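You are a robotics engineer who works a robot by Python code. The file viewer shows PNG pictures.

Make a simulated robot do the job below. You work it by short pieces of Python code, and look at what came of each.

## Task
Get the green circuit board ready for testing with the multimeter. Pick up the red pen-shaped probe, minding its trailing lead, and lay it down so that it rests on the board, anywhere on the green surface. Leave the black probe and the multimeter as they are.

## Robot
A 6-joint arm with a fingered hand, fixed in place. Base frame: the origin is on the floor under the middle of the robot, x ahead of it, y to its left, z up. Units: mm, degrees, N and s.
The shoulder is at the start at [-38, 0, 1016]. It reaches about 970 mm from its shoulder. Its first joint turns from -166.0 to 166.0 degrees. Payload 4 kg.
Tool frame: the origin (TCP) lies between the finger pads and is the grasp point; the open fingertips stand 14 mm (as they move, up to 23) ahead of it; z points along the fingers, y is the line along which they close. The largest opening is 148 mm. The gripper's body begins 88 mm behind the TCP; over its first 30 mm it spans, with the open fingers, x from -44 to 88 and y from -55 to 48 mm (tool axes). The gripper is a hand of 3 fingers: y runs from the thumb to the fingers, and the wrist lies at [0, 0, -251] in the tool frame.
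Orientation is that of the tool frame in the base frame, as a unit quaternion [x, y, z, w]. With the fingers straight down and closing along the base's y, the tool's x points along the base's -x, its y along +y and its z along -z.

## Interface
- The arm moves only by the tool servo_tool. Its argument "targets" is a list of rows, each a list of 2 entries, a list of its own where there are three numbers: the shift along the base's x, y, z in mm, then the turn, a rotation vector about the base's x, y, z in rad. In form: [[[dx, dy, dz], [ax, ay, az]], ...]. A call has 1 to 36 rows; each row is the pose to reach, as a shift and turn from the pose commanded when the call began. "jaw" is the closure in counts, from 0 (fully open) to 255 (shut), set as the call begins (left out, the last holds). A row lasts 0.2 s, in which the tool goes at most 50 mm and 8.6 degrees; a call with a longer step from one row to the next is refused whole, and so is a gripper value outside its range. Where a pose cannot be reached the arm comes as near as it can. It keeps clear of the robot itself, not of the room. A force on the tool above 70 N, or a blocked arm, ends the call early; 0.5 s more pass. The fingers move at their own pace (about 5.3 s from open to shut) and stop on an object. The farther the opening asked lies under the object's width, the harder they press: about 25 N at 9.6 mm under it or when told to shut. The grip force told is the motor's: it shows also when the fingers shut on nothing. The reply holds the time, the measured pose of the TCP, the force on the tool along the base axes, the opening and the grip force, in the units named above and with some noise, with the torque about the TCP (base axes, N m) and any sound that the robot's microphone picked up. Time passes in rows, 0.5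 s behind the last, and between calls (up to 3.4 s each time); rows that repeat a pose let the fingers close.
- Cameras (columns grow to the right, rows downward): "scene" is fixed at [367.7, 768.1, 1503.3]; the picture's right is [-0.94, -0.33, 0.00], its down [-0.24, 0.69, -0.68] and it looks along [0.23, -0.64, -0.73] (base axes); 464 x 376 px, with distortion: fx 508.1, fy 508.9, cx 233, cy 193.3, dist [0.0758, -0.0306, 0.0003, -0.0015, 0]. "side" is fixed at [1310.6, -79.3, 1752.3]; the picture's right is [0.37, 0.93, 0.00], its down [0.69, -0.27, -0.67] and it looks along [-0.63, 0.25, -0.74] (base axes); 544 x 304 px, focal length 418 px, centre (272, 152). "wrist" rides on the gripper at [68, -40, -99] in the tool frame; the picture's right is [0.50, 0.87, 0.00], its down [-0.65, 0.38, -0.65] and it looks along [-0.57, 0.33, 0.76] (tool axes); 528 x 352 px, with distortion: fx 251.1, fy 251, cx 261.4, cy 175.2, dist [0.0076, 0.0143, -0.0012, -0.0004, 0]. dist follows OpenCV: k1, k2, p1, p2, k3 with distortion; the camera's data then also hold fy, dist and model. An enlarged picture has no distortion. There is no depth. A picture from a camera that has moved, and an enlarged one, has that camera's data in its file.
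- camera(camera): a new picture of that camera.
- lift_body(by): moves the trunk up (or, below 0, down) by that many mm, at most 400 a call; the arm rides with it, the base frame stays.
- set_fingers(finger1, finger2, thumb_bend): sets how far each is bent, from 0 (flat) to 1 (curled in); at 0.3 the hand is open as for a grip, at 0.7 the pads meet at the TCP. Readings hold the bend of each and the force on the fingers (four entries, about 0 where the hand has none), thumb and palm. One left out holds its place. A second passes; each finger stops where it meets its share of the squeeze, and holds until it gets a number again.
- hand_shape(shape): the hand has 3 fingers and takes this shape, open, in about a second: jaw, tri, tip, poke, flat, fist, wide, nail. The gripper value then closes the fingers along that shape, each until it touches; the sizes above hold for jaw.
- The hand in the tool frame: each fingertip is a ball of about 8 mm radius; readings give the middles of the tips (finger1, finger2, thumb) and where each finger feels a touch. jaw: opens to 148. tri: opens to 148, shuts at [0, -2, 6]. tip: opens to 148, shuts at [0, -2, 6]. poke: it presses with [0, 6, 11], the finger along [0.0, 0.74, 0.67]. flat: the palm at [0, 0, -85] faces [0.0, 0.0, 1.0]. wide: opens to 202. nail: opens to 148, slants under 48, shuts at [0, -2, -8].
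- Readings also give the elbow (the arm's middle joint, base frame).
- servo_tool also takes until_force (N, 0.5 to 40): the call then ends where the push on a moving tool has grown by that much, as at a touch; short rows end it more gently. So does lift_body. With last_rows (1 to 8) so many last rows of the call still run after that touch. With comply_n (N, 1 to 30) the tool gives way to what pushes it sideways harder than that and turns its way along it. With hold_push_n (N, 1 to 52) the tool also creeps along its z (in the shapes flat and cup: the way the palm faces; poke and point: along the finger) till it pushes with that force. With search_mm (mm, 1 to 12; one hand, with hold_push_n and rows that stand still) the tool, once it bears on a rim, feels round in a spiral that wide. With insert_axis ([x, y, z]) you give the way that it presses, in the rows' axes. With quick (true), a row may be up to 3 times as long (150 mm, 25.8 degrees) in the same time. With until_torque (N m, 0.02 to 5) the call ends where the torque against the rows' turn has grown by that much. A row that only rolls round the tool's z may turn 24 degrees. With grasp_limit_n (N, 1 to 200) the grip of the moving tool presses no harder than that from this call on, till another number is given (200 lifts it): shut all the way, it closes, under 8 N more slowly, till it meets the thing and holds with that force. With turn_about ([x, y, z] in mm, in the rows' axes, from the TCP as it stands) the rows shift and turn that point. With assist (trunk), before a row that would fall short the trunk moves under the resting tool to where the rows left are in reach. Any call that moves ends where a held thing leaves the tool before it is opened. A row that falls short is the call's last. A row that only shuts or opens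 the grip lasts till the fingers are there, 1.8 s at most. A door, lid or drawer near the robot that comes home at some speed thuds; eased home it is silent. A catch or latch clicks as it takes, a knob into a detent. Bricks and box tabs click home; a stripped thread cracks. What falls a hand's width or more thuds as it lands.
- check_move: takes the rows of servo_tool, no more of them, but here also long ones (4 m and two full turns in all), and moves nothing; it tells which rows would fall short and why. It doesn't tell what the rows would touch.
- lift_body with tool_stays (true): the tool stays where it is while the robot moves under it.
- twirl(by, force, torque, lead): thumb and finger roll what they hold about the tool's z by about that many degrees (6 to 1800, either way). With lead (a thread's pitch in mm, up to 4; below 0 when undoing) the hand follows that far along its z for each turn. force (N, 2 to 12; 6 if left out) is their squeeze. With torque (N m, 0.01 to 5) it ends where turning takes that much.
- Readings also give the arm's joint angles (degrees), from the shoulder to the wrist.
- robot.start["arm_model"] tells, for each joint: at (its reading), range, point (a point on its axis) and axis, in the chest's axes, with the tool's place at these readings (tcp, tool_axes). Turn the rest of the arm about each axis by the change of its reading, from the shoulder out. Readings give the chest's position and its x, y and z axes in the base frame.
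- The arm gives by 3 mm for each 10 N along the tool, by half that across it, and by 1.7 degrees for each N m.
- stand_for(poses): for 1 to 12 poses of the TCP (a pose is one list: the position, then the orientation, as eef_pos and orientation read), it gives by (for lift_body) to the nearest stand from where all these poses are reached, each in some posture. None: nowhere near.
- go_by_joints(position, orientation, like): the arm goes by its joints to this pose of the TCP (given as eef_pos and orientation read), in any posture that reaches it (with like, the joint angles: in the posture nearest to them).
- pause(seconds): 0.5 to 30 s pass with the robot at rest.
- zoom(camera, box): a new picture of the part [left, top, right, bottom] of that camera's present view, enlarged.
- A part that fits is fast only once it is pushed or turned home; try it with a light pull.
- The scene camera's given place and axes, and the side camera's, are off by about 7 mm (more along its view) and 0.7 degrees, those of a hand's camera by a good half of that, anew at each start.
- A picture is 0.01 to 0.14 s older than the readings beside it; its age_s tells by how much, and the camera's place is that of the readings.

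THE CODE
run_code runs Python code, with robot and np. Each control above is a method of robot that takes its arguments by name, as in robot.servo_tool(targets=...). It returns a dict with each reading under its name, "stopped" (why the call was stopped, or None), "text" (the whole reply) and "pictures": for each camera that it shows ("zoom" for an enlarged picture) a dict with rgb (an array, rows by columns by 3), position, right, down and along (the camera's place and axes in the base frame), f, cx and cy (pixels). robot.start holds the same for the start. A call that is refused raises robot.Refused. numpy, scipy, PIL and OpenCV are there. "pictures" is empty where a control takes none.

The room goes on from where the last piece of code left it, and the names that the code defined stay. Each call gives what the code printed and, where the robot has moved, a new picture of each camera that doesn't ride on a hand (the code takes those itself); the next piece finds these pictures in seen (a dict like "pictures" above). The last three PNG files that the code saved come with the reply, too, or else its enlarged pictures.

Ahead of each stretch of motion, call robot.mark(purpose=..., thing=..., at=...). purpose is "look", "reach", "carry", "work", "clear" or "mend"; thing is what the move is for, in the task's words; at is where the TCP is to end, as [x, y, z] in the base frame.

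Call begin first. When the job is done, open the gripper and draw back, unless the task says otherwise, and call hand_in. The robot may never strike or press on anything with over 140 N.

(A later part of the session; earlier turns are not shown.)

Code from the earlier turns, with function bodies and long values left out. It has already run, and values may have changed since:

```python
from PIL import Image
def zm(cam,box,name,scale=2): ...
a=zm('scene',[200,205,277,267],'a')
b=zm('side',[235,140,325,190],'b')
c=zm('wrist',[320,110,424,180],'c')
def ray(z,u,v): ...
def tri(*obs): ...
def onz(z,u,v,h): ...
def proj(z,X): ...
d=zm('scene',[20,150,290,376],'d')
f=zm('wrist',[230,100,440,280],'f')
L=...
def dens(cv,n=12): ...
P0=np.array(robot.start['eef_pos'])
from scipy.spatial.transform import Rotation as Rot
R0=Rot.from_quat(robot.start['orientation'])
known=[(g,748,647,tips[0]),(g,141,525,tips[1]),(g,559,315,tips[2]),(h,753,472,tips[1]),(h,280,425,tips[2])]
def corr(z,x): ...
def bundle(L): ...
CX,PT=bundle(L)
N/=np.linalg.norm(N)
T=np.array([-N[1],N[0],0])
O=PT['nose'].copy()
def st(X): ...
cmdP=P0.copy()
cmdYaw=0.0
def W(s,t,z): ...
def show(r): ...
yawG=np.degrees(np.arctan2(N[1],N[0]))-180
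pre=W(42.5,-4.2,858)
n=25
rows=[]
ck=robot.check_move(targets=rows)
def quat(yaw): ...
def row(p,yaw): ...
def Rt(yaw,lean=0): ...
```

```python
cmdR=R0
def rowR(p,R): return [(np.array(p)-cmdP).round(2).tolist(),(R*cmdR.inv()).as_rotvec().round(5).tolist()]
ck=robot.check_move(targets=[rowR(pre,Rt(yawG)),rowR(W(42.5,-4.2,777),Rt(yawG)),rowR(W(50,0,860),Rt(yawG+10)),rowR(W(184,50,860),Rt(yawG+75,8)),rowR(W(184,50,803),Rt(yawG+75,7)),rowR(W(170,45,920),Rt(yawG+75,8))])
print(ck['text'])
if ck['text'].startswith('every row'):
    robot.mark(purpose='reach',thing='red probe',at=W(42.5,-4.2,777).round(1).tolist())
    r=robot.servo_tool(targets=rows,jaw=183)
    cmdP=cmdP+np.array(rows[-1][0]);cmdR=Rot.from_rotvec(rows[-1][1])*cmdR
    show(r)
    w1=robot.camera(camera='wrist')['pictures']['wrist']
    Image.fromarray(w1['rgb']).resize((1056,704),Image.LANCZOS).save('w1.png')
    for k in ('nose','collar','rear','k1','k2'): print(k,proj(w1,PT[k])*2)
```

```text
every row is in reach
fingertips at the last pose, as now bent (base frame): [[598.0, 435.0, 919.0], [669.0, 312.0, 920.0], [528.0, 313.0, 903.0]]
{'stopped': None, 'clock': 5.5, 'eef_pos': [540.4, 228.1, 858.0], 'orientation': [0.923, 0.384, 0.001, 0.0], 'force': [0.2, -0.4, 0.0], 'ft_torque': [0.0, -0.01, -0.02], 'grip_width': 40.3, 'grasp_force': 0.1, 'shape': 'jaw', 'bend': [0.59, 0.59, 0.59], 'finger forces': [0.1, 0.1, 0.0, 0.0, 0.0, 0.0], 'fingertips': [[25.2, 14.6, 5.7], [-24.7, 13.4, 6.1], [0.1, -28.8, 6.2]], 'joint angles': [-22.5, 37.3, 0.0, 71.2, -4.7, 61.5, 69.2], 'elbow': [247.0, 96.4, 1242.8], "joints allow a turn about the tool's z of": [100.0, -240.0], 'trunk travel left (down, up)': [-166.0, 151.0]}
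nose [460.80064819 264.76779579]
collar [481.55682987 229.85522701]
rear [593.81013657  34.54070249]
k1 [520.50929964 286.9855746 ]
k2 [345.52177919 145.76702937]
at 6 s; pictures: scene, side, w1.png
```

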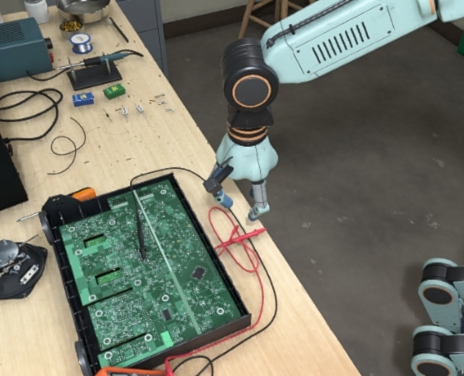

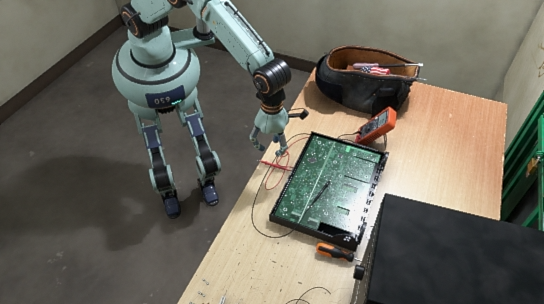

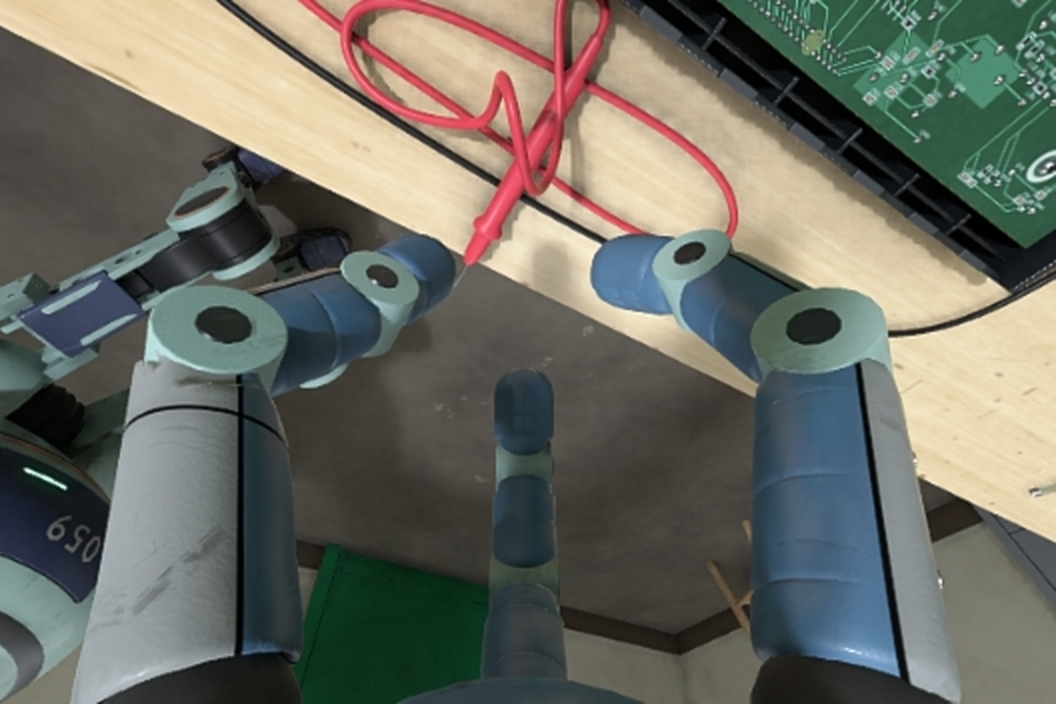

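```python
j=zm('wrist',[150,0,360,150],'j');j['cam']=2
k_=zm('side',[240,110,320,180],'k');k_['cam']=1
l_=zm('scene',[195,165,290,255],'l');l_['cam']=0
J_=corr(j,CX)
for k in ('tip','nose','collar','rear','k1','k2'): print(k,proj(J_,PT[k]).round())
R1=Rot.from_quat(r['orientation'])
tips1=[np.array(r['eef_pos'])+R1.apply(t) for t in r['fingertips']]
for X in tips1: print(st(X),proj(corr(k_,CX),X).round(),proj(corr(l_,CX),X).round(),proj(J_,X).round())
```

```text
j (354, 528, 3) 598.5 279.0 413.8
k (304, 544, 3) 1813.6 237.3 182.4
l (380, 464, 3) 2151.2 191.7 119.6
tip [373. 685.]
nose [405. 627.]
collar [453. 547.]
rear [710. 103.]
k1 [545. 679.]
k2 [139. 354.]
[ 66.9 -18.2 852.4] [530. 378.] [340. 329.] [760. 645.]
[ 17.  -17.1 851.9] [394. 333.] [565. 256.] [520. 925.]
[ 41.7  25.2 851.8] [510. 271.] [550. 440.] [284. 641.]
at 6 s; pictures: j.png, k.png, l.png
```

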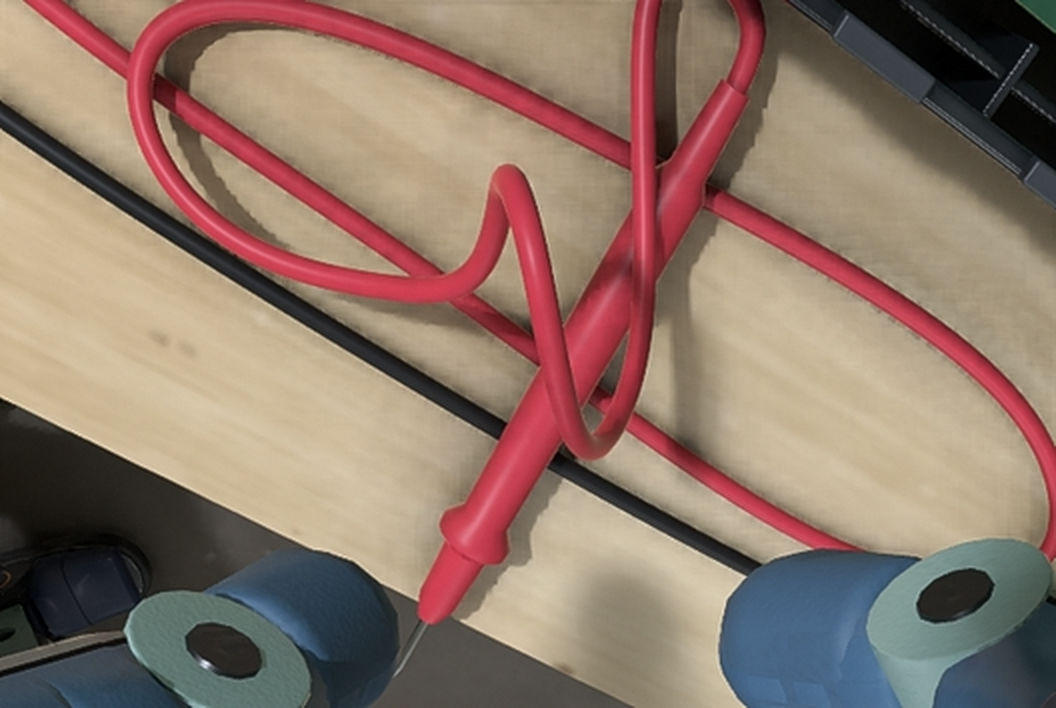

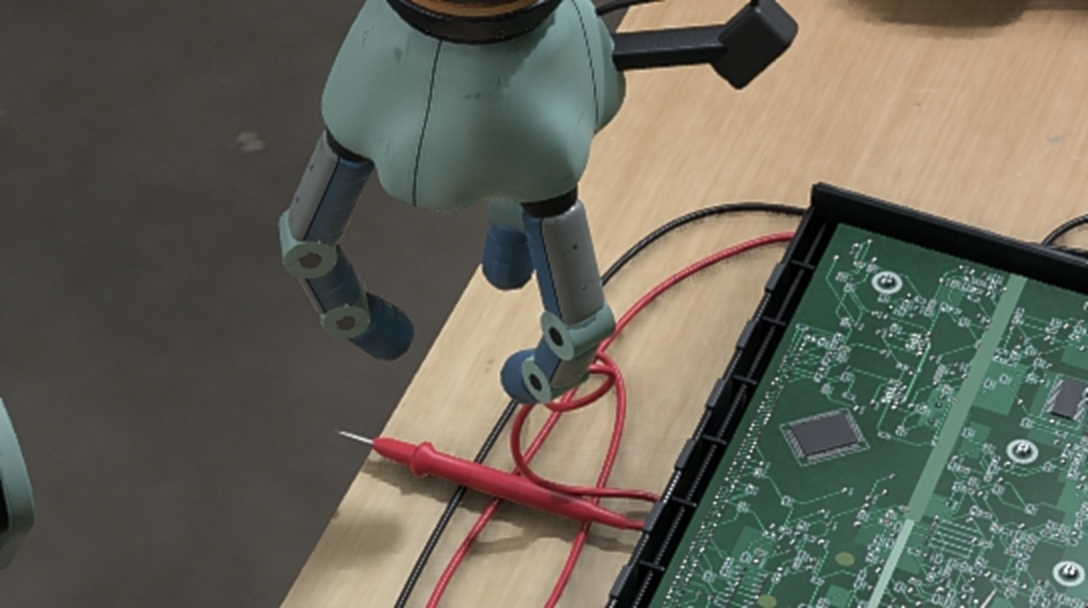

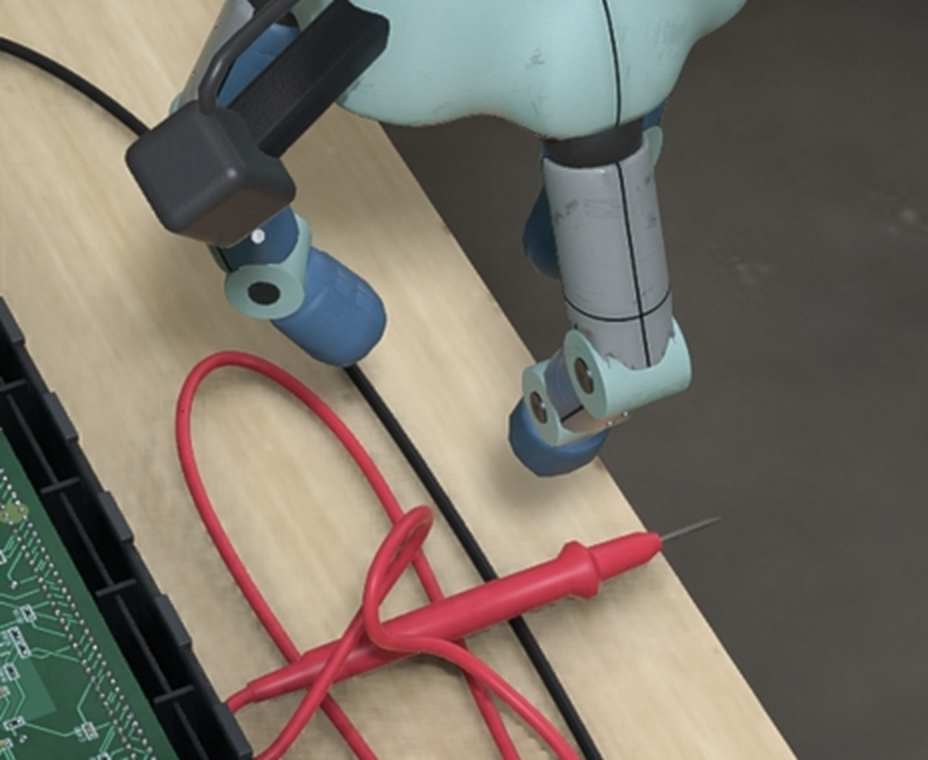

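```python
L['k2']=[(a,840,646),(b,467,147),(c,832,103),(j,172,343)]
L['nose'].append((j,428,618));L['collar'].append((j,475,536));L['rear'].append((j,736,88));L['k1'].append((j,566,669))
w1['cam']=2
L['dot']=[(d,574,257),(f,541,369),(w1,813/2-.25,42/2-.25),(l_,12,511)]
L['A'].append((w1,1050/2-.25,164/2-.25))
known+=[(k_,527,376,tips1[0]),(k_,389,334,tips1[1]),(k_,507,265,tips1[2]),(l_,343,323,tips1[0]),(l_,553,435,tips1[2])]
CX,PT=bundle(L)
for k in ('tip','nose','collar','rear','k1','k2','chip','F','A','G','bcollar','btip','rim0','rim1'): print(k,PT[k].round(1),st(PT[k]).tolist())
J_=corr(j,CX);A_=corr(a,CX)
for k in ('nose','collar','rear','k1','k2'): print(k,proj(J_,PT[k]).round())
for X in tips1: print(proj(J_,X).round(),proj(corr(w1,CX),X)*2)
zt=PT['k1'][2]+1.6
print('black',[st(onz(J_,u,v,zt)).tolist() for u,v in [(300,310),(490,425),(565,465),(745,570)]])
print('red',[st(onz(J_,u,v,zt)).tolist() for u,v in [(330,205),(525,345),(650,435),(800,533)]])
```

```text
27.717253711030857 [[ 2.350e+00  1.069e+01  7.300e-01  1.200e-01 -5.100e-01 -2.400e-01]
 [-1.280e+00  1.300e-01 -3.120e+00 -2.300e-01  2.600e-01  4.700e-01]
 [-1.050e+00  2.200e-01 -4.910e+00 -2.500e-01  1.700e-01  1.000e-02]]
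tip [499.9 190.7 768.5] [-13.5, -1.4, 768.5]
nose [510.3 201.2 768.6] [1.3, -1.4, 768.6]
collar [523.8 214.7 768.9] [20.4, -1.4, 768.9]
rear [578.7 270.1 769.7] [98.4, -1.0, 769.7]
k1 [530.9 179.  761.3] [0.2, -31.6, 761.3]
k2 [484.7 256.1 761.5] [22.1, 55.6, 761.5]
chip [581.9 343.4 788.7] [152.5, 48.4, 788.7]
F [614.7 404.7 788.8] [219.1, 68.6, 788.8]
A [717.2 195.9 788.3] [143.8, -151.5, 788.3]
G [523.8 396.9 788.4] [149.3, 127.4, 788.4]
bcollar [687.  337.6 795.6] [222.7, -30.0, 795.6]
btip [670.6 364.5 795.1] [230.1, 0.6, 795.1]
rim0 [718.  146.6 792.4] [109.4, -186.9, 792.4]
rim1 [476.  389.6 797.4] [110.4, 156.1, 797.4]
nose [427. 617.]
collar [475. 536.]
rear [737.  88.]
k1 [565. 669.]
k2 [172. 344.]
[782. 635.] [616.69295784 269.40867287]
[538. 918.] [514.04708161 388.1232747 ]
[305. 632.] [416.12584394 267.83723849]
black [[38.2, 39.6, 762.9], [37.0, 4.7, 762.9], [37.2, -9.9, 762.9], [36.4, -48.7, 762.9]]
red [[54.7, 41.5, 762.9], [51.5, 6.1, 762.9], [49.2, -19.6, 762.9], [47.5, -52.9, 762.9]]
at 6 s; pictures: none, as the robot has not moved
```

```python
def go(poses,**kw):
    global cmdP,cmdR
    rows=[rowR(p,R) for p,R in poses]
    r=robot.servo_tool(targets=rows,**kw)
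    if r['stopped'] is None:
        cmdP=np.array(poses[-1][0],float);cmdR=poses[-1][1]
    else:
        cmdP=np.array(r['eef_pos']);cmdR=Rot.from_quat(r['orientation']);print(r['text'])
    show(r);print('st',st(r['eef_pos']).tolist());return r
G=W(44.2,-5.5,775.8)
n=12;poses=[]
for k in range(1,n+1):
    u=k/n;s=3*u*u-2*u**3;uu=min(1,2*u);sx=3*uu*uu-2*uu**3
    poses.append((cmdP+(G-cmdP)*np.array([sx,sx,s]),cmdR))
robot.mark(purpose='reach',thing='red probe',at=G.round(1).tolist())
r=go(poses,until_force=3)
m1=zm('wrist',[150,50,370,215],'m1');m2=zm('scene',[195,195,285,275],'m2');m3=zm('side',[235,130,325,190],'m3')
```

```text
{'stopped': None, 'clock': 9.4, 'eef_pos': [544.1, 227.0, 775.3], 'orientation': [0.923, 0.384, 0.001, 0.0], 'force': [-0.4, -0.5, -1.2], 'ft_torque': [-0.04, 0.0, 0.0], 'grip_width': 40.3, 'grasp_force': 0.0, 'shape': 'jaw', 'bend': [0.59, 0.59, 0.59], 'finger forces': [0.0, 0.0, 0.1, 0.0, 0.0, 0.0], 'fingertips': [[25.2, 14.6, 5.7], [-24.7, 13.4, 6.1], [0.1, -28.8, 6.2]], 'joint angles': [-21.8, 44.1, 0.0, 72.5, -5.0, 53.3, 69.3], 'elbow': [270.9, 108.2, 1202.5], "joints allow a turn about the tool's z of": [100.0, -240.0], 'trunk travel left (down, up)': [-166.0, 151.0]}
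st [43.4, -7.0, 775.3]
m1 (354, 528, 3) 540.5 266.8 268.3
m2 (380, 464, 3) 2423.9 198.5 -8.2
m3 (304, 544, 3) 2115.9 231.5 111.5
at 9 s; pictures: scene, side, m1.png, m2.png, m3.png
```

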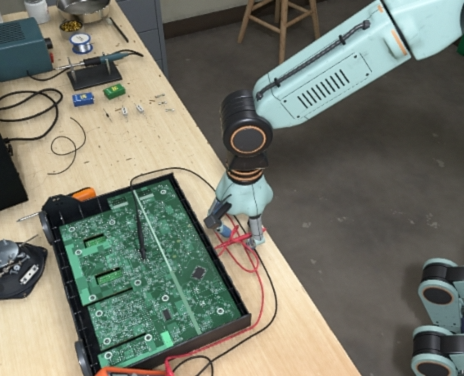

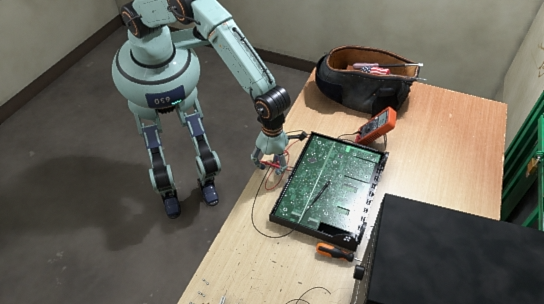

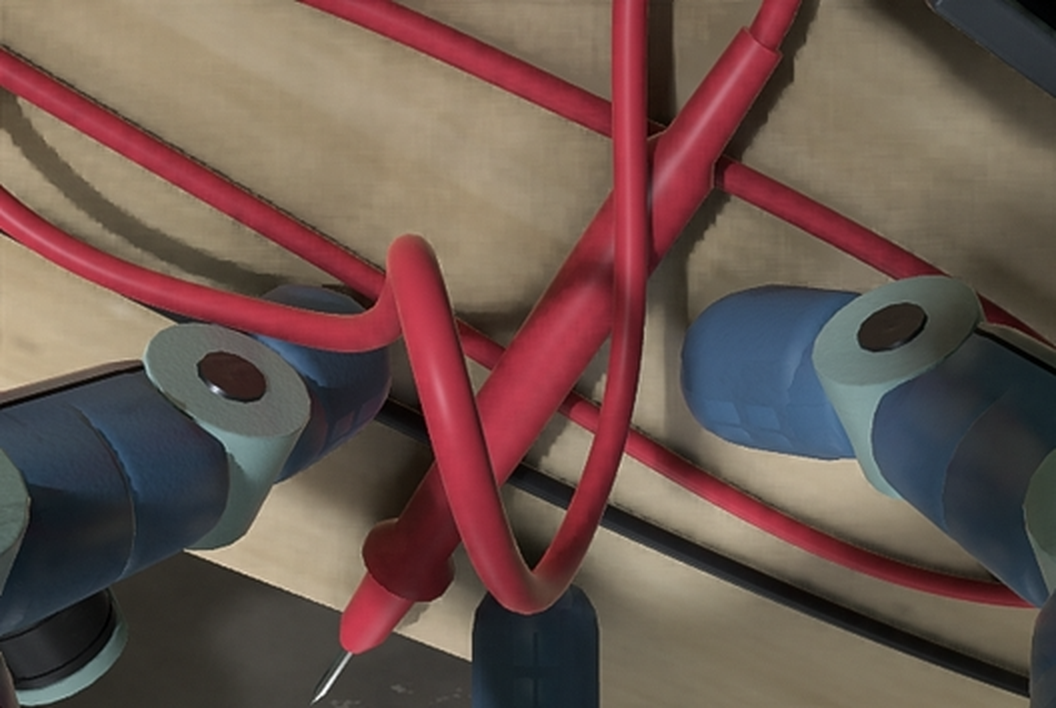

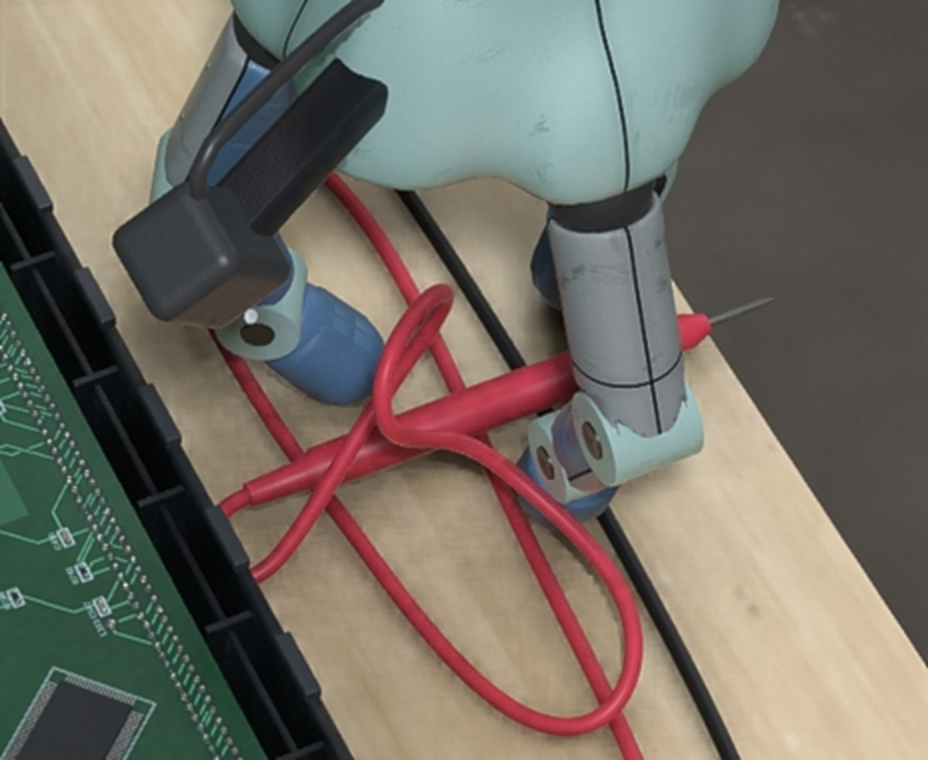

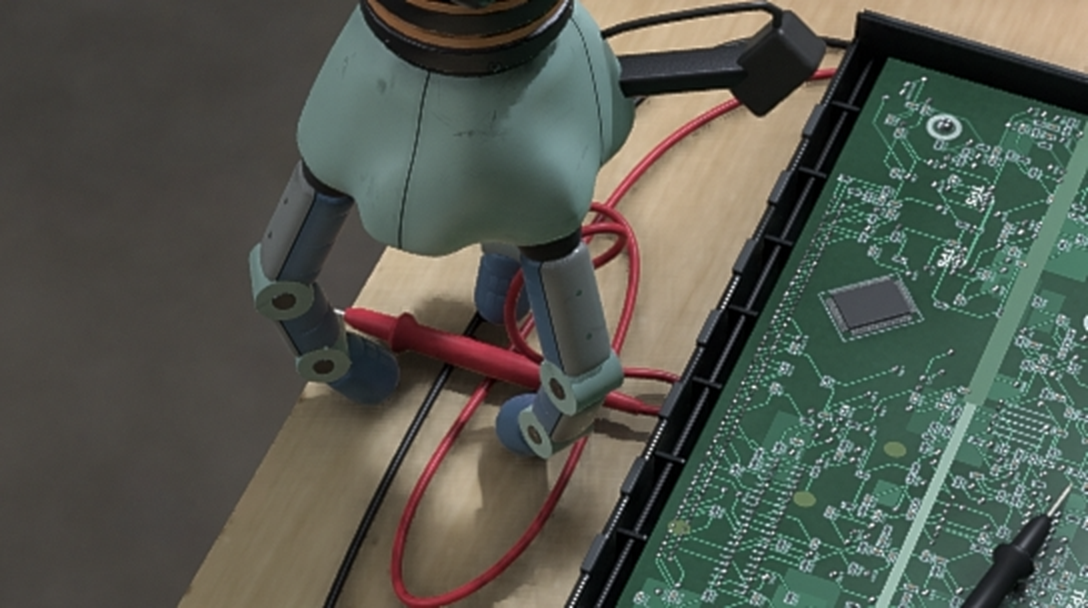

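```python
m1['cam']=2
L['nose'].append((m1,355,645));L['collar'].append((m1,408,562));L['rear'].append((m1,762,42));L['tip'].append((m1,310,706))
R1=Rot.from_quat(r['orientation'])
tips2=[np.array(r['eef_pos'])+R1.apply(t) for t in r['fingertips']]
CX,PT=bundle(L)
for k in ('tip','nose','collar','rear','k1','k2','chip','F'): print(k,st(PT[k]).tolist(),R1.inv().apply(PT[k]-r['eef_pos']).round(1))
M_=corr(m1,CX)
for X in tips2: print(st(X).tolist(),proj(M_,X).round(),proj(m1,X).round())
for k,o in (('nose',[(j,428,618),(m1,355,645)]),('collar',[(j,475,536),(m1,408,562)]),('rear',[(j,736,88),(m1,762,42)])):
    X,er=tri(*o);print(k,st(X).tolist(),er)
```

```text
33.43893537549445 [[ 1.42 13.45  2.13  0.3  -0.44 -0.31]
 [-0.47  0.75 -1.8  -0.21  0.2   0.63]
 [-0.31  0.97 -3.78 -0.09  0.07 -0.04]]
tip [-14.0, -1.6, 769.0] [-57.4  -5.6   6.2]
nose [1.1, -1.9, 768.6] [-42.4  -5.2   6.6]
collar [20.0, -1.8, 768.7] [-23.4  -5.3   6.5]
rear [98.0, -1.5, 769.2] [54.6 -5.4  6.2]
k1 [-0.1, -31.9, 761.4] [-43.7  24.8  13.9]
k2 [21.7, 55.0, 761.3] [-21.6 -62.1  13.9]
chip [152.0, 47.9, 787.9] [108.7 -54.7 -12.5]
F [218.5, 68.0, 787.8] [175.2 -74.6 -12.2]
[68.7, -21.6, 769.7] [743. 365.] [748. 370.]
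[18.8, -20.5, 769.2] [523. 619.] [522. 629.]
[43.5, 21.8, 769.1] [316. 362.] [308. 367.]
nose [0.0, -2.9, 765.2] [0.0, 0.0]
collar [18.9, -2.6, 765.2] [0.2, 0.2]
rear [96.6, -3.0, 763.0] [0.0, 0.0]
at 9 s; pictures: none, as the robot has not moved
```

```python
r=go([(cmdP,cmdR)]*4,jaw=255,grasp_limit_n=10)
n1=zm('wrist',[150,50,370,215],'m1');n2=zm('scene',[195,195,285,275],'m2');n3=zm('side',[235,130,325,190],'m3')
```

```text
{'stopped': None, 'clock': 12.4, 'eef_pos': [544.0, 227.9, 777.6], 'orientation': [0.923, 0.384, 0.002, -0.001], 'force': [-0.1, -0.6, 4.0], 'mean force': [0.1, -0.5, 2.18], 'ft_torque': [-0.03, 0.02, 0.0], 'grip_width': 0.9, 'grasp_force': 10.4, 'shape': 'jaw', 'bend': [0.7, 0.7, 0.67], 'finger forces': [0.1, 0.0, 0.0, 0.1, 13.1, 0.0], 'fingertips': [[5.0, 3.6, 6.8], [-4.4, 5.1, 7.0], [0.0, -14.2, 6.8]], 'touch': [None, None, [-0.4, -9.3, 8.2]], 'joint angles': [-21.8, 44.0, 0.0, 72.5, -5.0, 53.4, 69.3], 'elbow': [268.0, 106.5, 1206.1], "joints allow a turn about the tool's z of": [100.0, -240.0], 'trunk travel left (down, up)': [-166.0, 151.0]}
st [44.0, -6.3, 777.6]
m1 (354, 528, 3) 540.5 266.8 268.3
m2 (380, 464, 3) 2423.9 198.5 -8.2
m3 (304, 544, 3) 2115.9 231.5 111.5
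at 13 s; pictures: scene, side, m1.png, m2.png, m3.png
```

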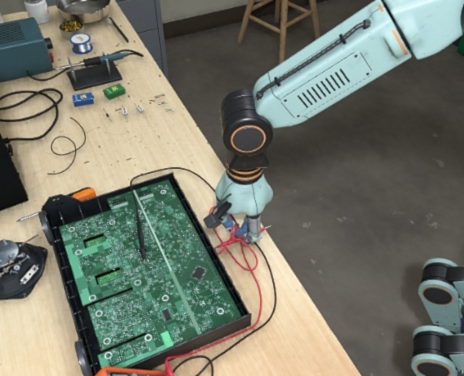

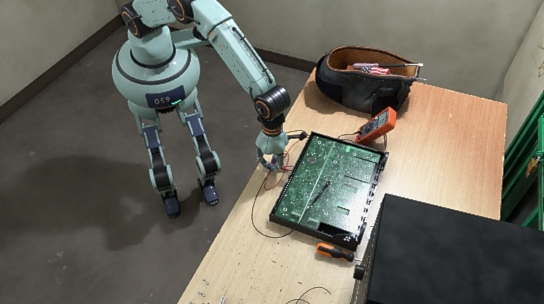

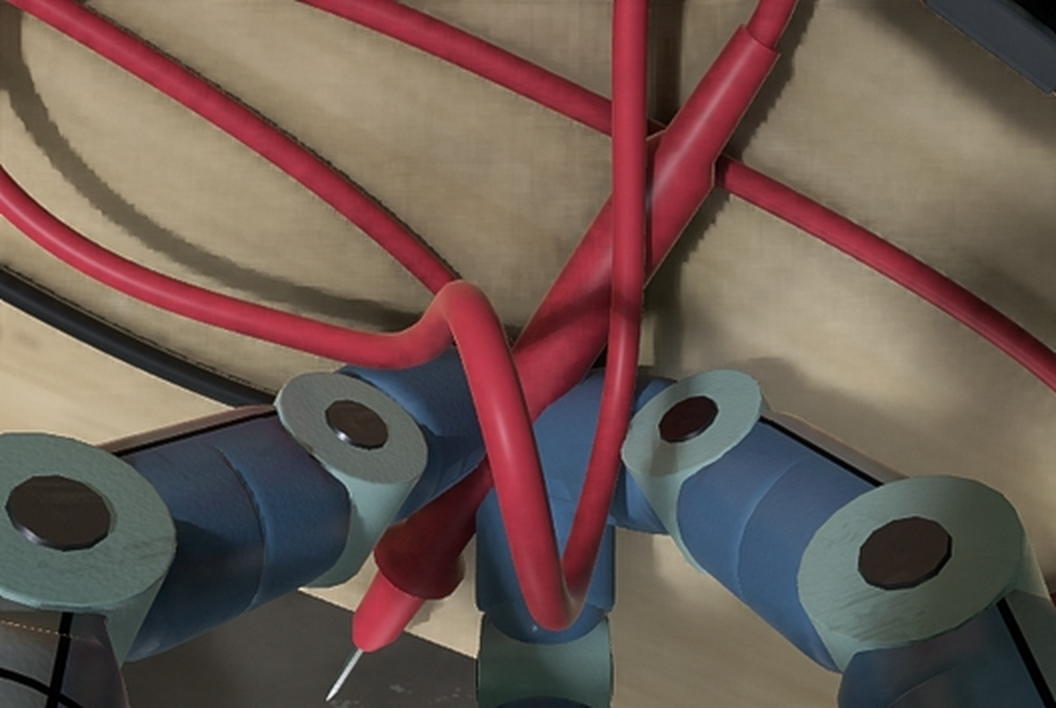

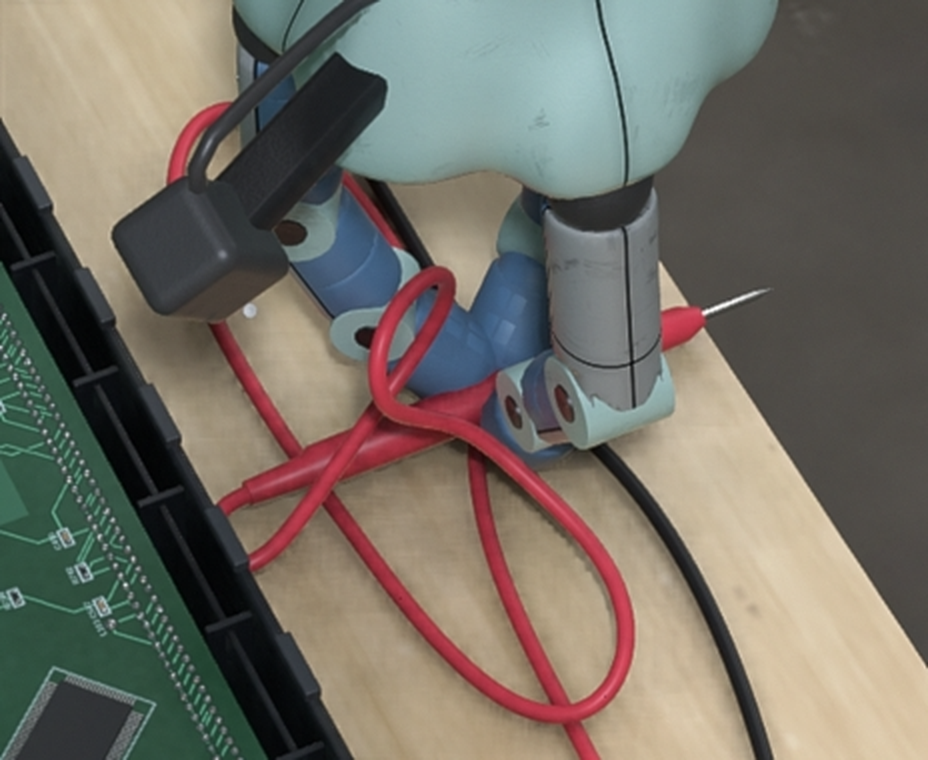

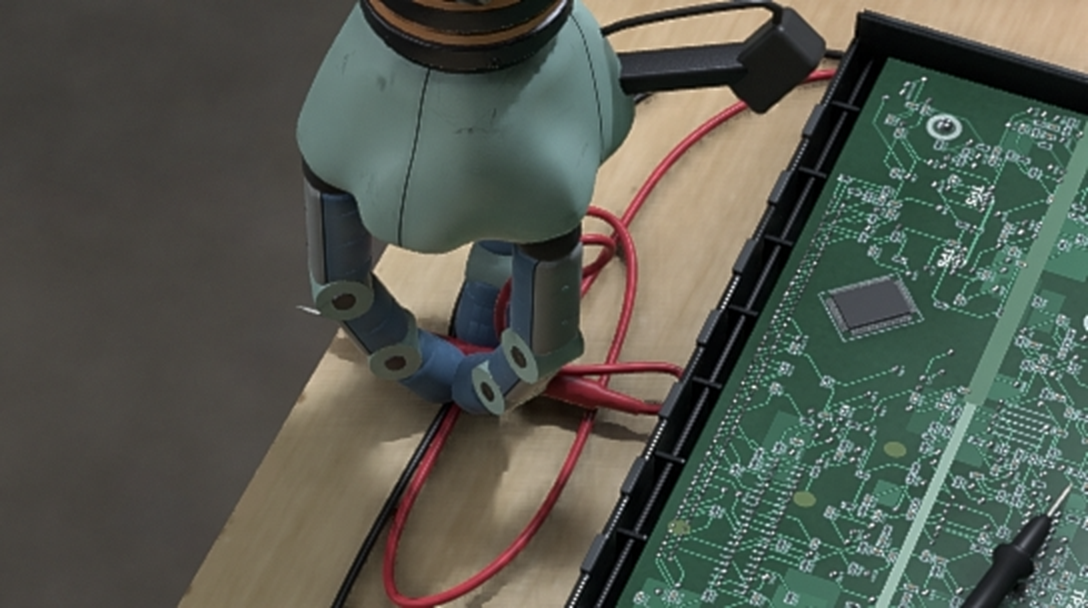

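```python
o1=zm('side',[258,150,298,180],'o1');o2=zm('scene',[20,150,290,376],'o2');o3=zm('wrist',[220,110,320,180],'o3')
```

```text
o1 (304, 544, 3) 4231.8 211.2 20.3
o2 (380, 464, 3) 863.3 361.9 73.3
o3 (354, 528, 3) 1270.8 220.3 329.6
at 13 s; pictures: o1.png, o2.png, o3.png
```

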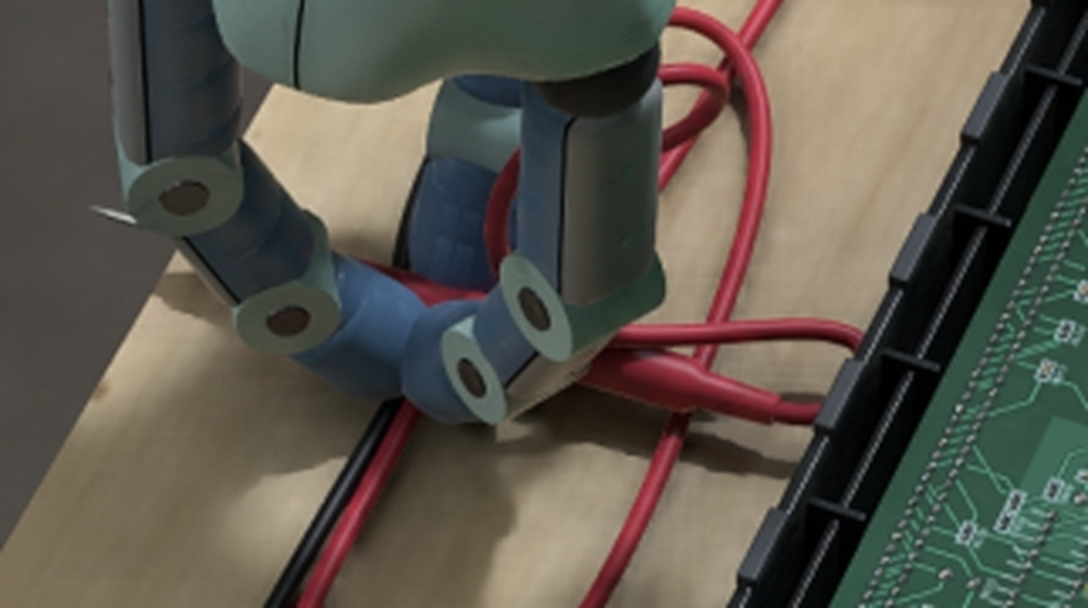

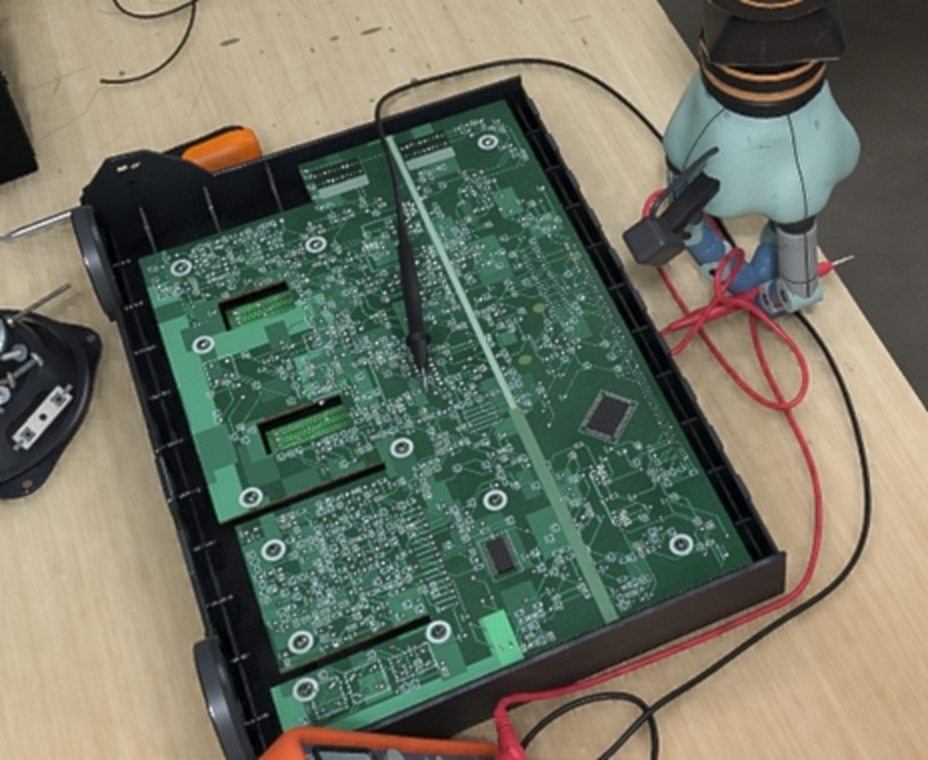

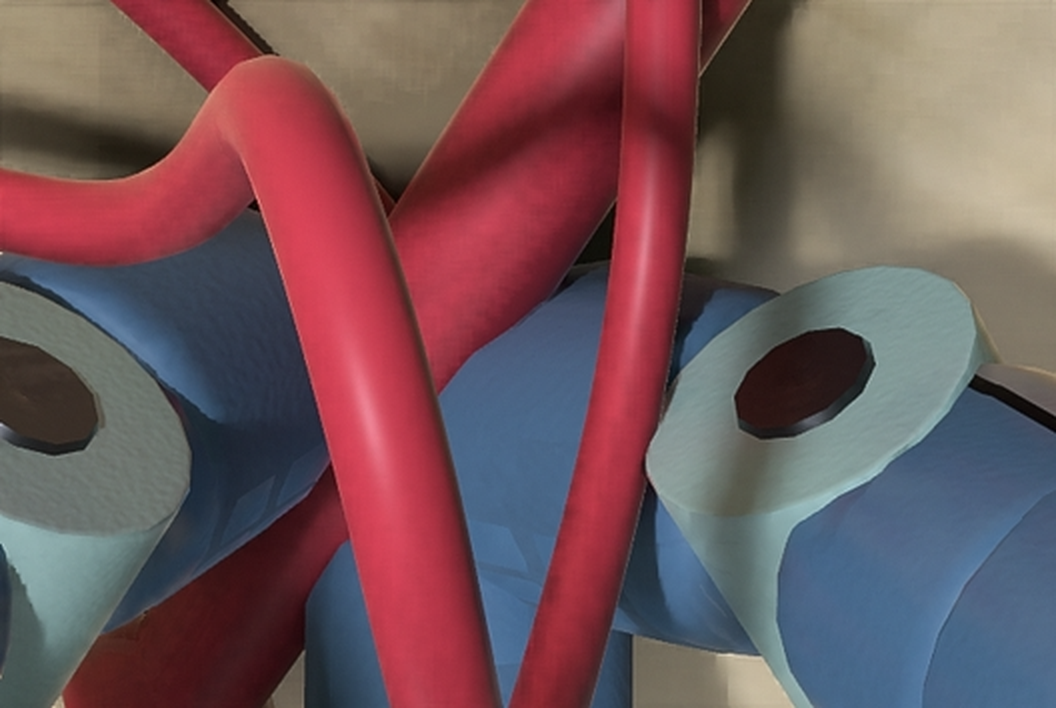

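```python
robot.mark(purpose='carry',thing='red probe',at=W(184,50,803).round(1).tolist())
p0=cmdP.copy()
r=go([(p0+[0,0,z],cmdR) for z in (3,8,15,22,28,32)],until_force=6)
n1=zm('wrist',[100,0,420,215],'m1');n2=zm('scene',[180,175,300,290],'m2');n3=zm('side',[235,130,325,195],'m3')
```

```text
{'stopped': None, 'clock': 14.5, 'eef_pos': [542.8, 228.5, 806.6], 'orientation': [0.923, 0.384, 0.001, 0.0], 'force': [0.4, 0.4, 0.4], 'ft_torque': [-0.01, 0.01, 0.03], 'grip_width': 0.2, 'grasp_force': 4.6, 'shape': 'jaw', 'bend': [0.7, 0.7, 0.68], 'finger forces': [0.0, 0.0, 0.0, 0.1, 4.8, 0.0], 'fingertips': [[5.9, 2.0, 6.8], [-6.3, 3.4, 6.7], [-0.1, -11.8, 6.3]], 'touch': [None, None, [0.4, -8.7, 10.3]], 'joint angles': [-22.1, 41.4, 0.0, 72.2, -4.9, 56.3, 69.2], 'elbow': [261.1, 101.9, 1216.6], "joints allow a turn about the tool's z of": [100.0, -240.0], 'trunk travel left (down, up)': [-166.0, 151.0]}
st [43.6, -5.1, 806.6]
m1 (354, 528, 3) 416.4 266.0 288.0
m2 (380, 464, 3) 1687.2 208.5 60.6
m3 (304, 544, 3) 1953.2 234.6 102.9
at 14 s; pictures: scene, side, m1.png, m2.png, m3.png
```

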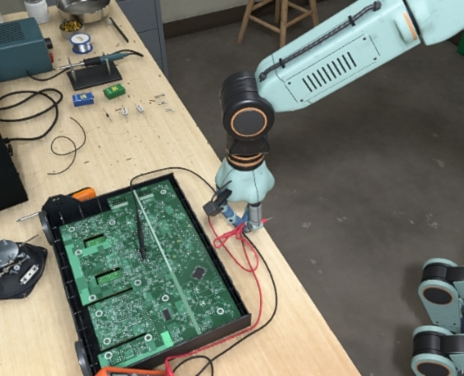

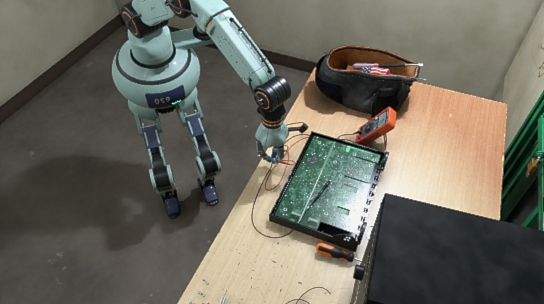

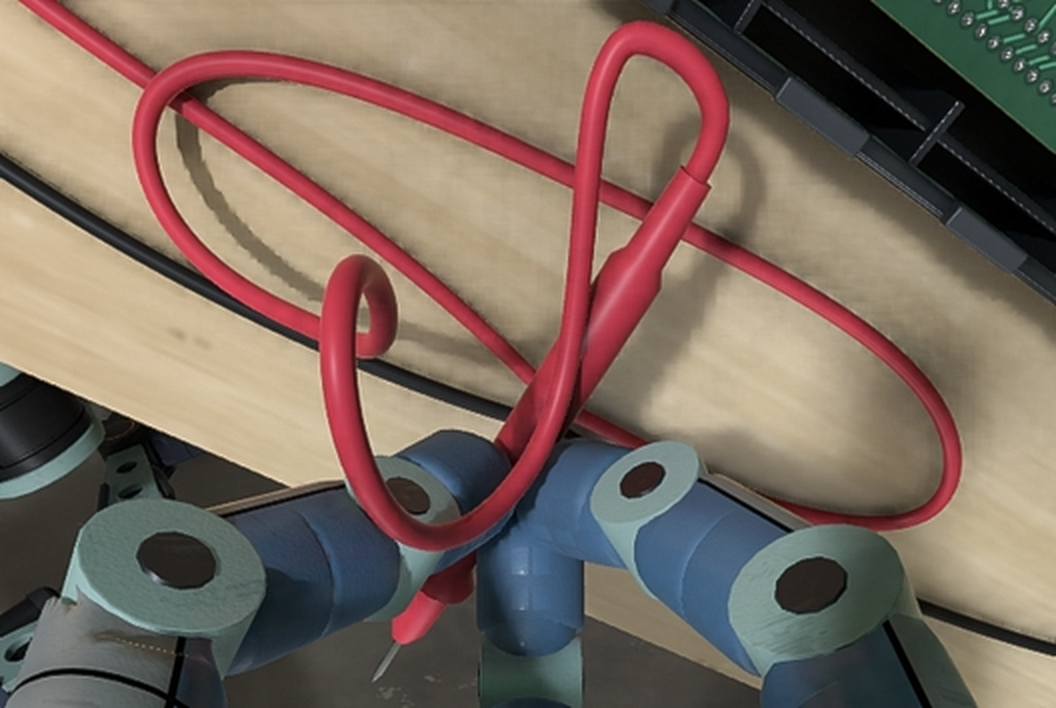

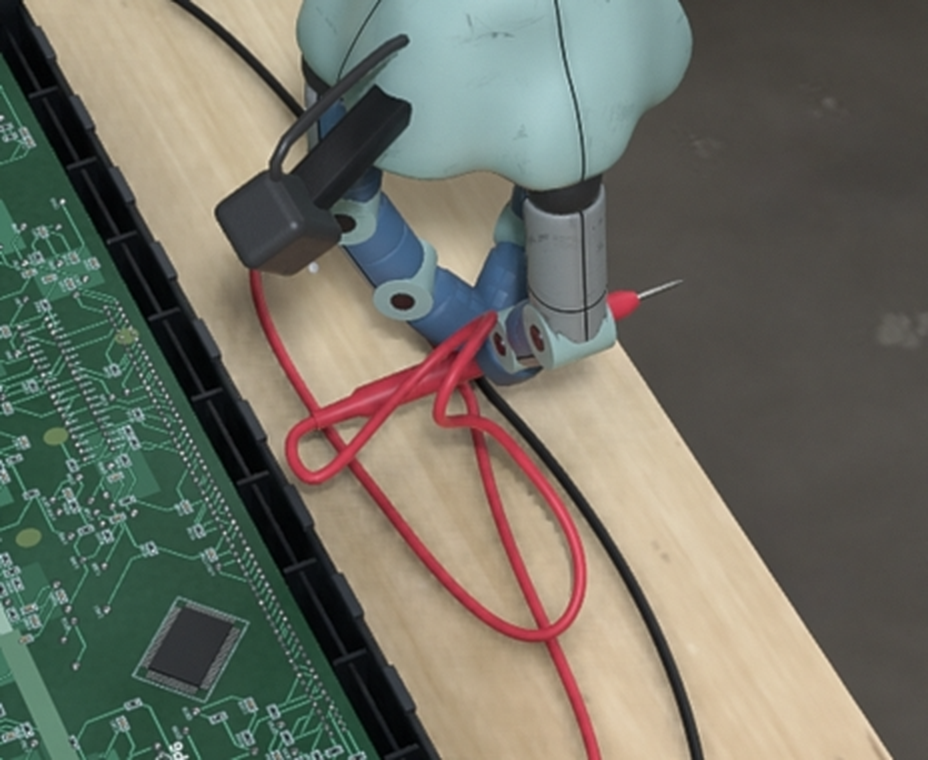

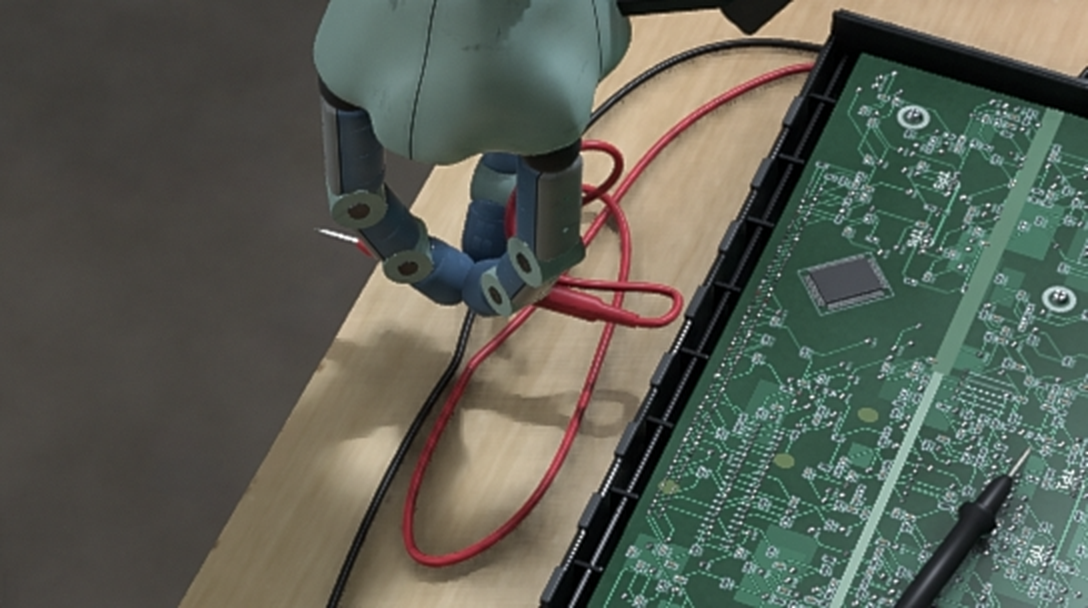

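```python
n1['cam']=2;n2['cam']=0;n3['cam']=1
N1,N2,N3=[corr(z,CX) for z in (n1,n2,n3)]
R1=Rot.from_quat(r['orientation'])
for k,o in (('tip',[(N1,375,682),(N2,683,281),(N3,315,230)]),('nose',[(N1,401,640),(N2,637,299)]),('rear',[(N1,696,178),(N2,318,421),(N3,640,320)]),('U',[(N1,655,35),(N2,295,465),(N3,678,303)])):
    X,er=tri(*o);print(k,st(X).tolist(),er,R1.inv().apply(X-r['eef_pos']).round(1))
q=robot.zoom(camera='wrist',box=[100,0,420,215]);print({k:v for k,v in q.items() if k!='pictures'})
print(np.abs(q['pictures']['zoom']['rgb'].astype(float)-n1['rgb']).mean())
o3=zm('wrist',[200,100,320,210],'o3');o1=zm('side',[255,140,300,175],'o1');o2=zm('scene',[215,205,275,255],'o2')
```

```text
tip [-14.3, -2.4, 793.1] [0.5, 0.6, 0.3] [-57.9  -2.8  13.4]
nose [1.3, -0.9, 794.9] [0.2, 0.2] [-42.3  -4.2  11.6]
rear [97.7, 1.1, 795.0] [0.2, 1.2, 1.0] [54.1 -6.  11.7]
U [107.7, 13.1, 795.1] [1.7, 1.3, 0.8] [ 64.2 -18.   11.6]
{'stopped': None, 'text': '1.66 times; it has an f, cx and cy of its own', '1.66 times; it has an f, cx and cy of its own': ''}
1.655545568681162
o3 (354, 528, 3) 808.7 268.3 241.8
o1 (304, 544, 3) 3627.3 224.2 104.2
o2 (380, 464, 3) 3873.4 140.6 -89.0
at 14 s; pictures: o3.png, o1.png, o2.png
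```

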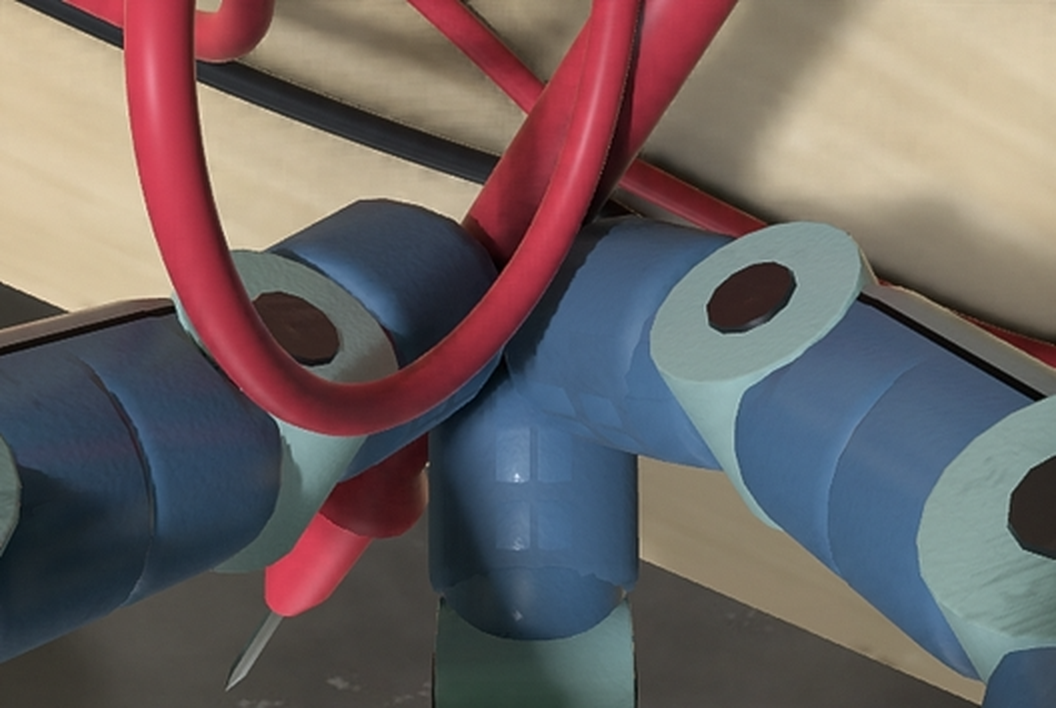

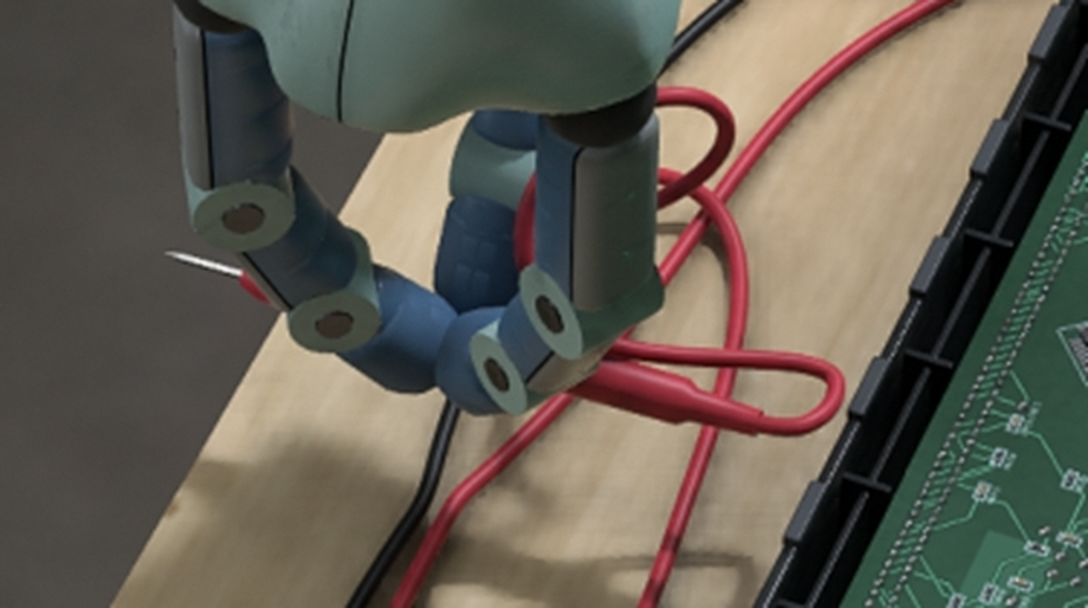

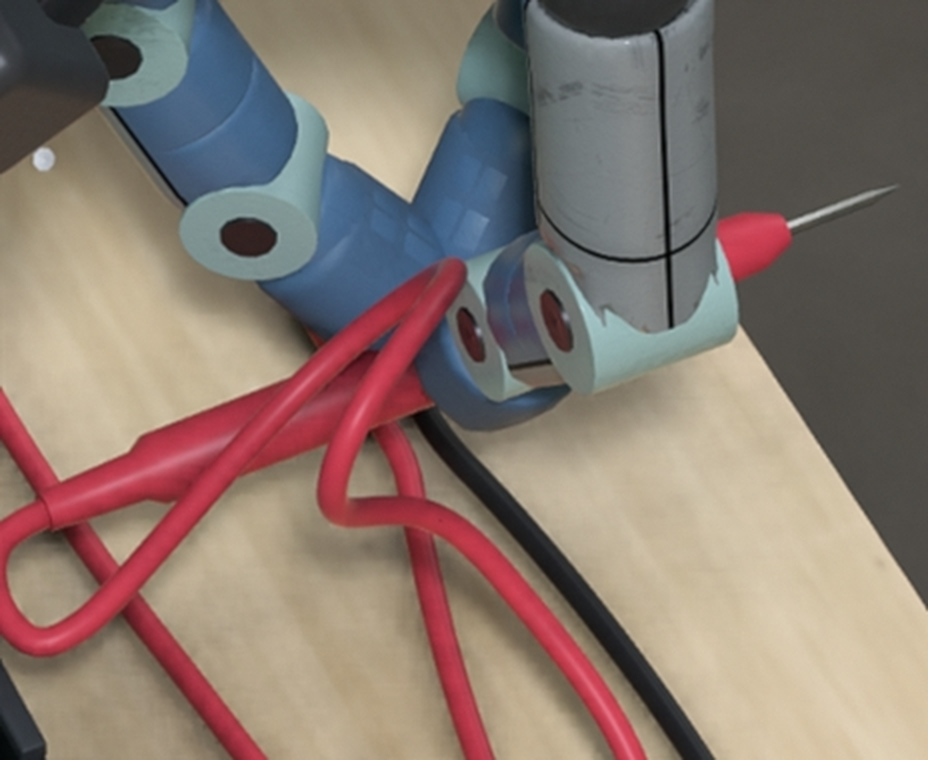

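```python
r=robot.pause(seconds=0.6);show(r)
o3b=zm('wrist',[200,100,320,210],'o3')
```

```text
{'stopped': None, 'clock': 15.1, 'eef_pos': [542.9, 228.5, 806.5], 'orientation': [0.923, 0.384, 0.001, 0.0], 'force': [0.3, -0.5, -0.2], 'mean force': [0.03, 0.16, -0.21], 'ft_torque': [0.0, -0.01, 0.02], 'grip_width': 0.2, 'grasp_force': 4.7, 'shape': 'jaw', 'bend': [0.7, 0.7, 0.68], 'finger forces': [0.0, 0.0, 0.1, 0.1, 4.8, 0.0], 'fingertips': [[5.9, 2.0, 6.8], [-6.3, 3.4, 6.7], [-0.1, -11.8, 6.3]], 'touch': [None, None, [0.2, -8.1, 9.4]], 'joint angles': [-22.1, 41.4, 0.0, 72.2, -4.9, 56.3, 69.2], 'elbow': [260.6, 103.4, 1216.0], 'trunk travel left (down, up)': [-166.0, 151.0]}
o3 (354, 528, 3) 808.7 268.3 241.8
at 15 s; pictures: scene, side, o3.png
```

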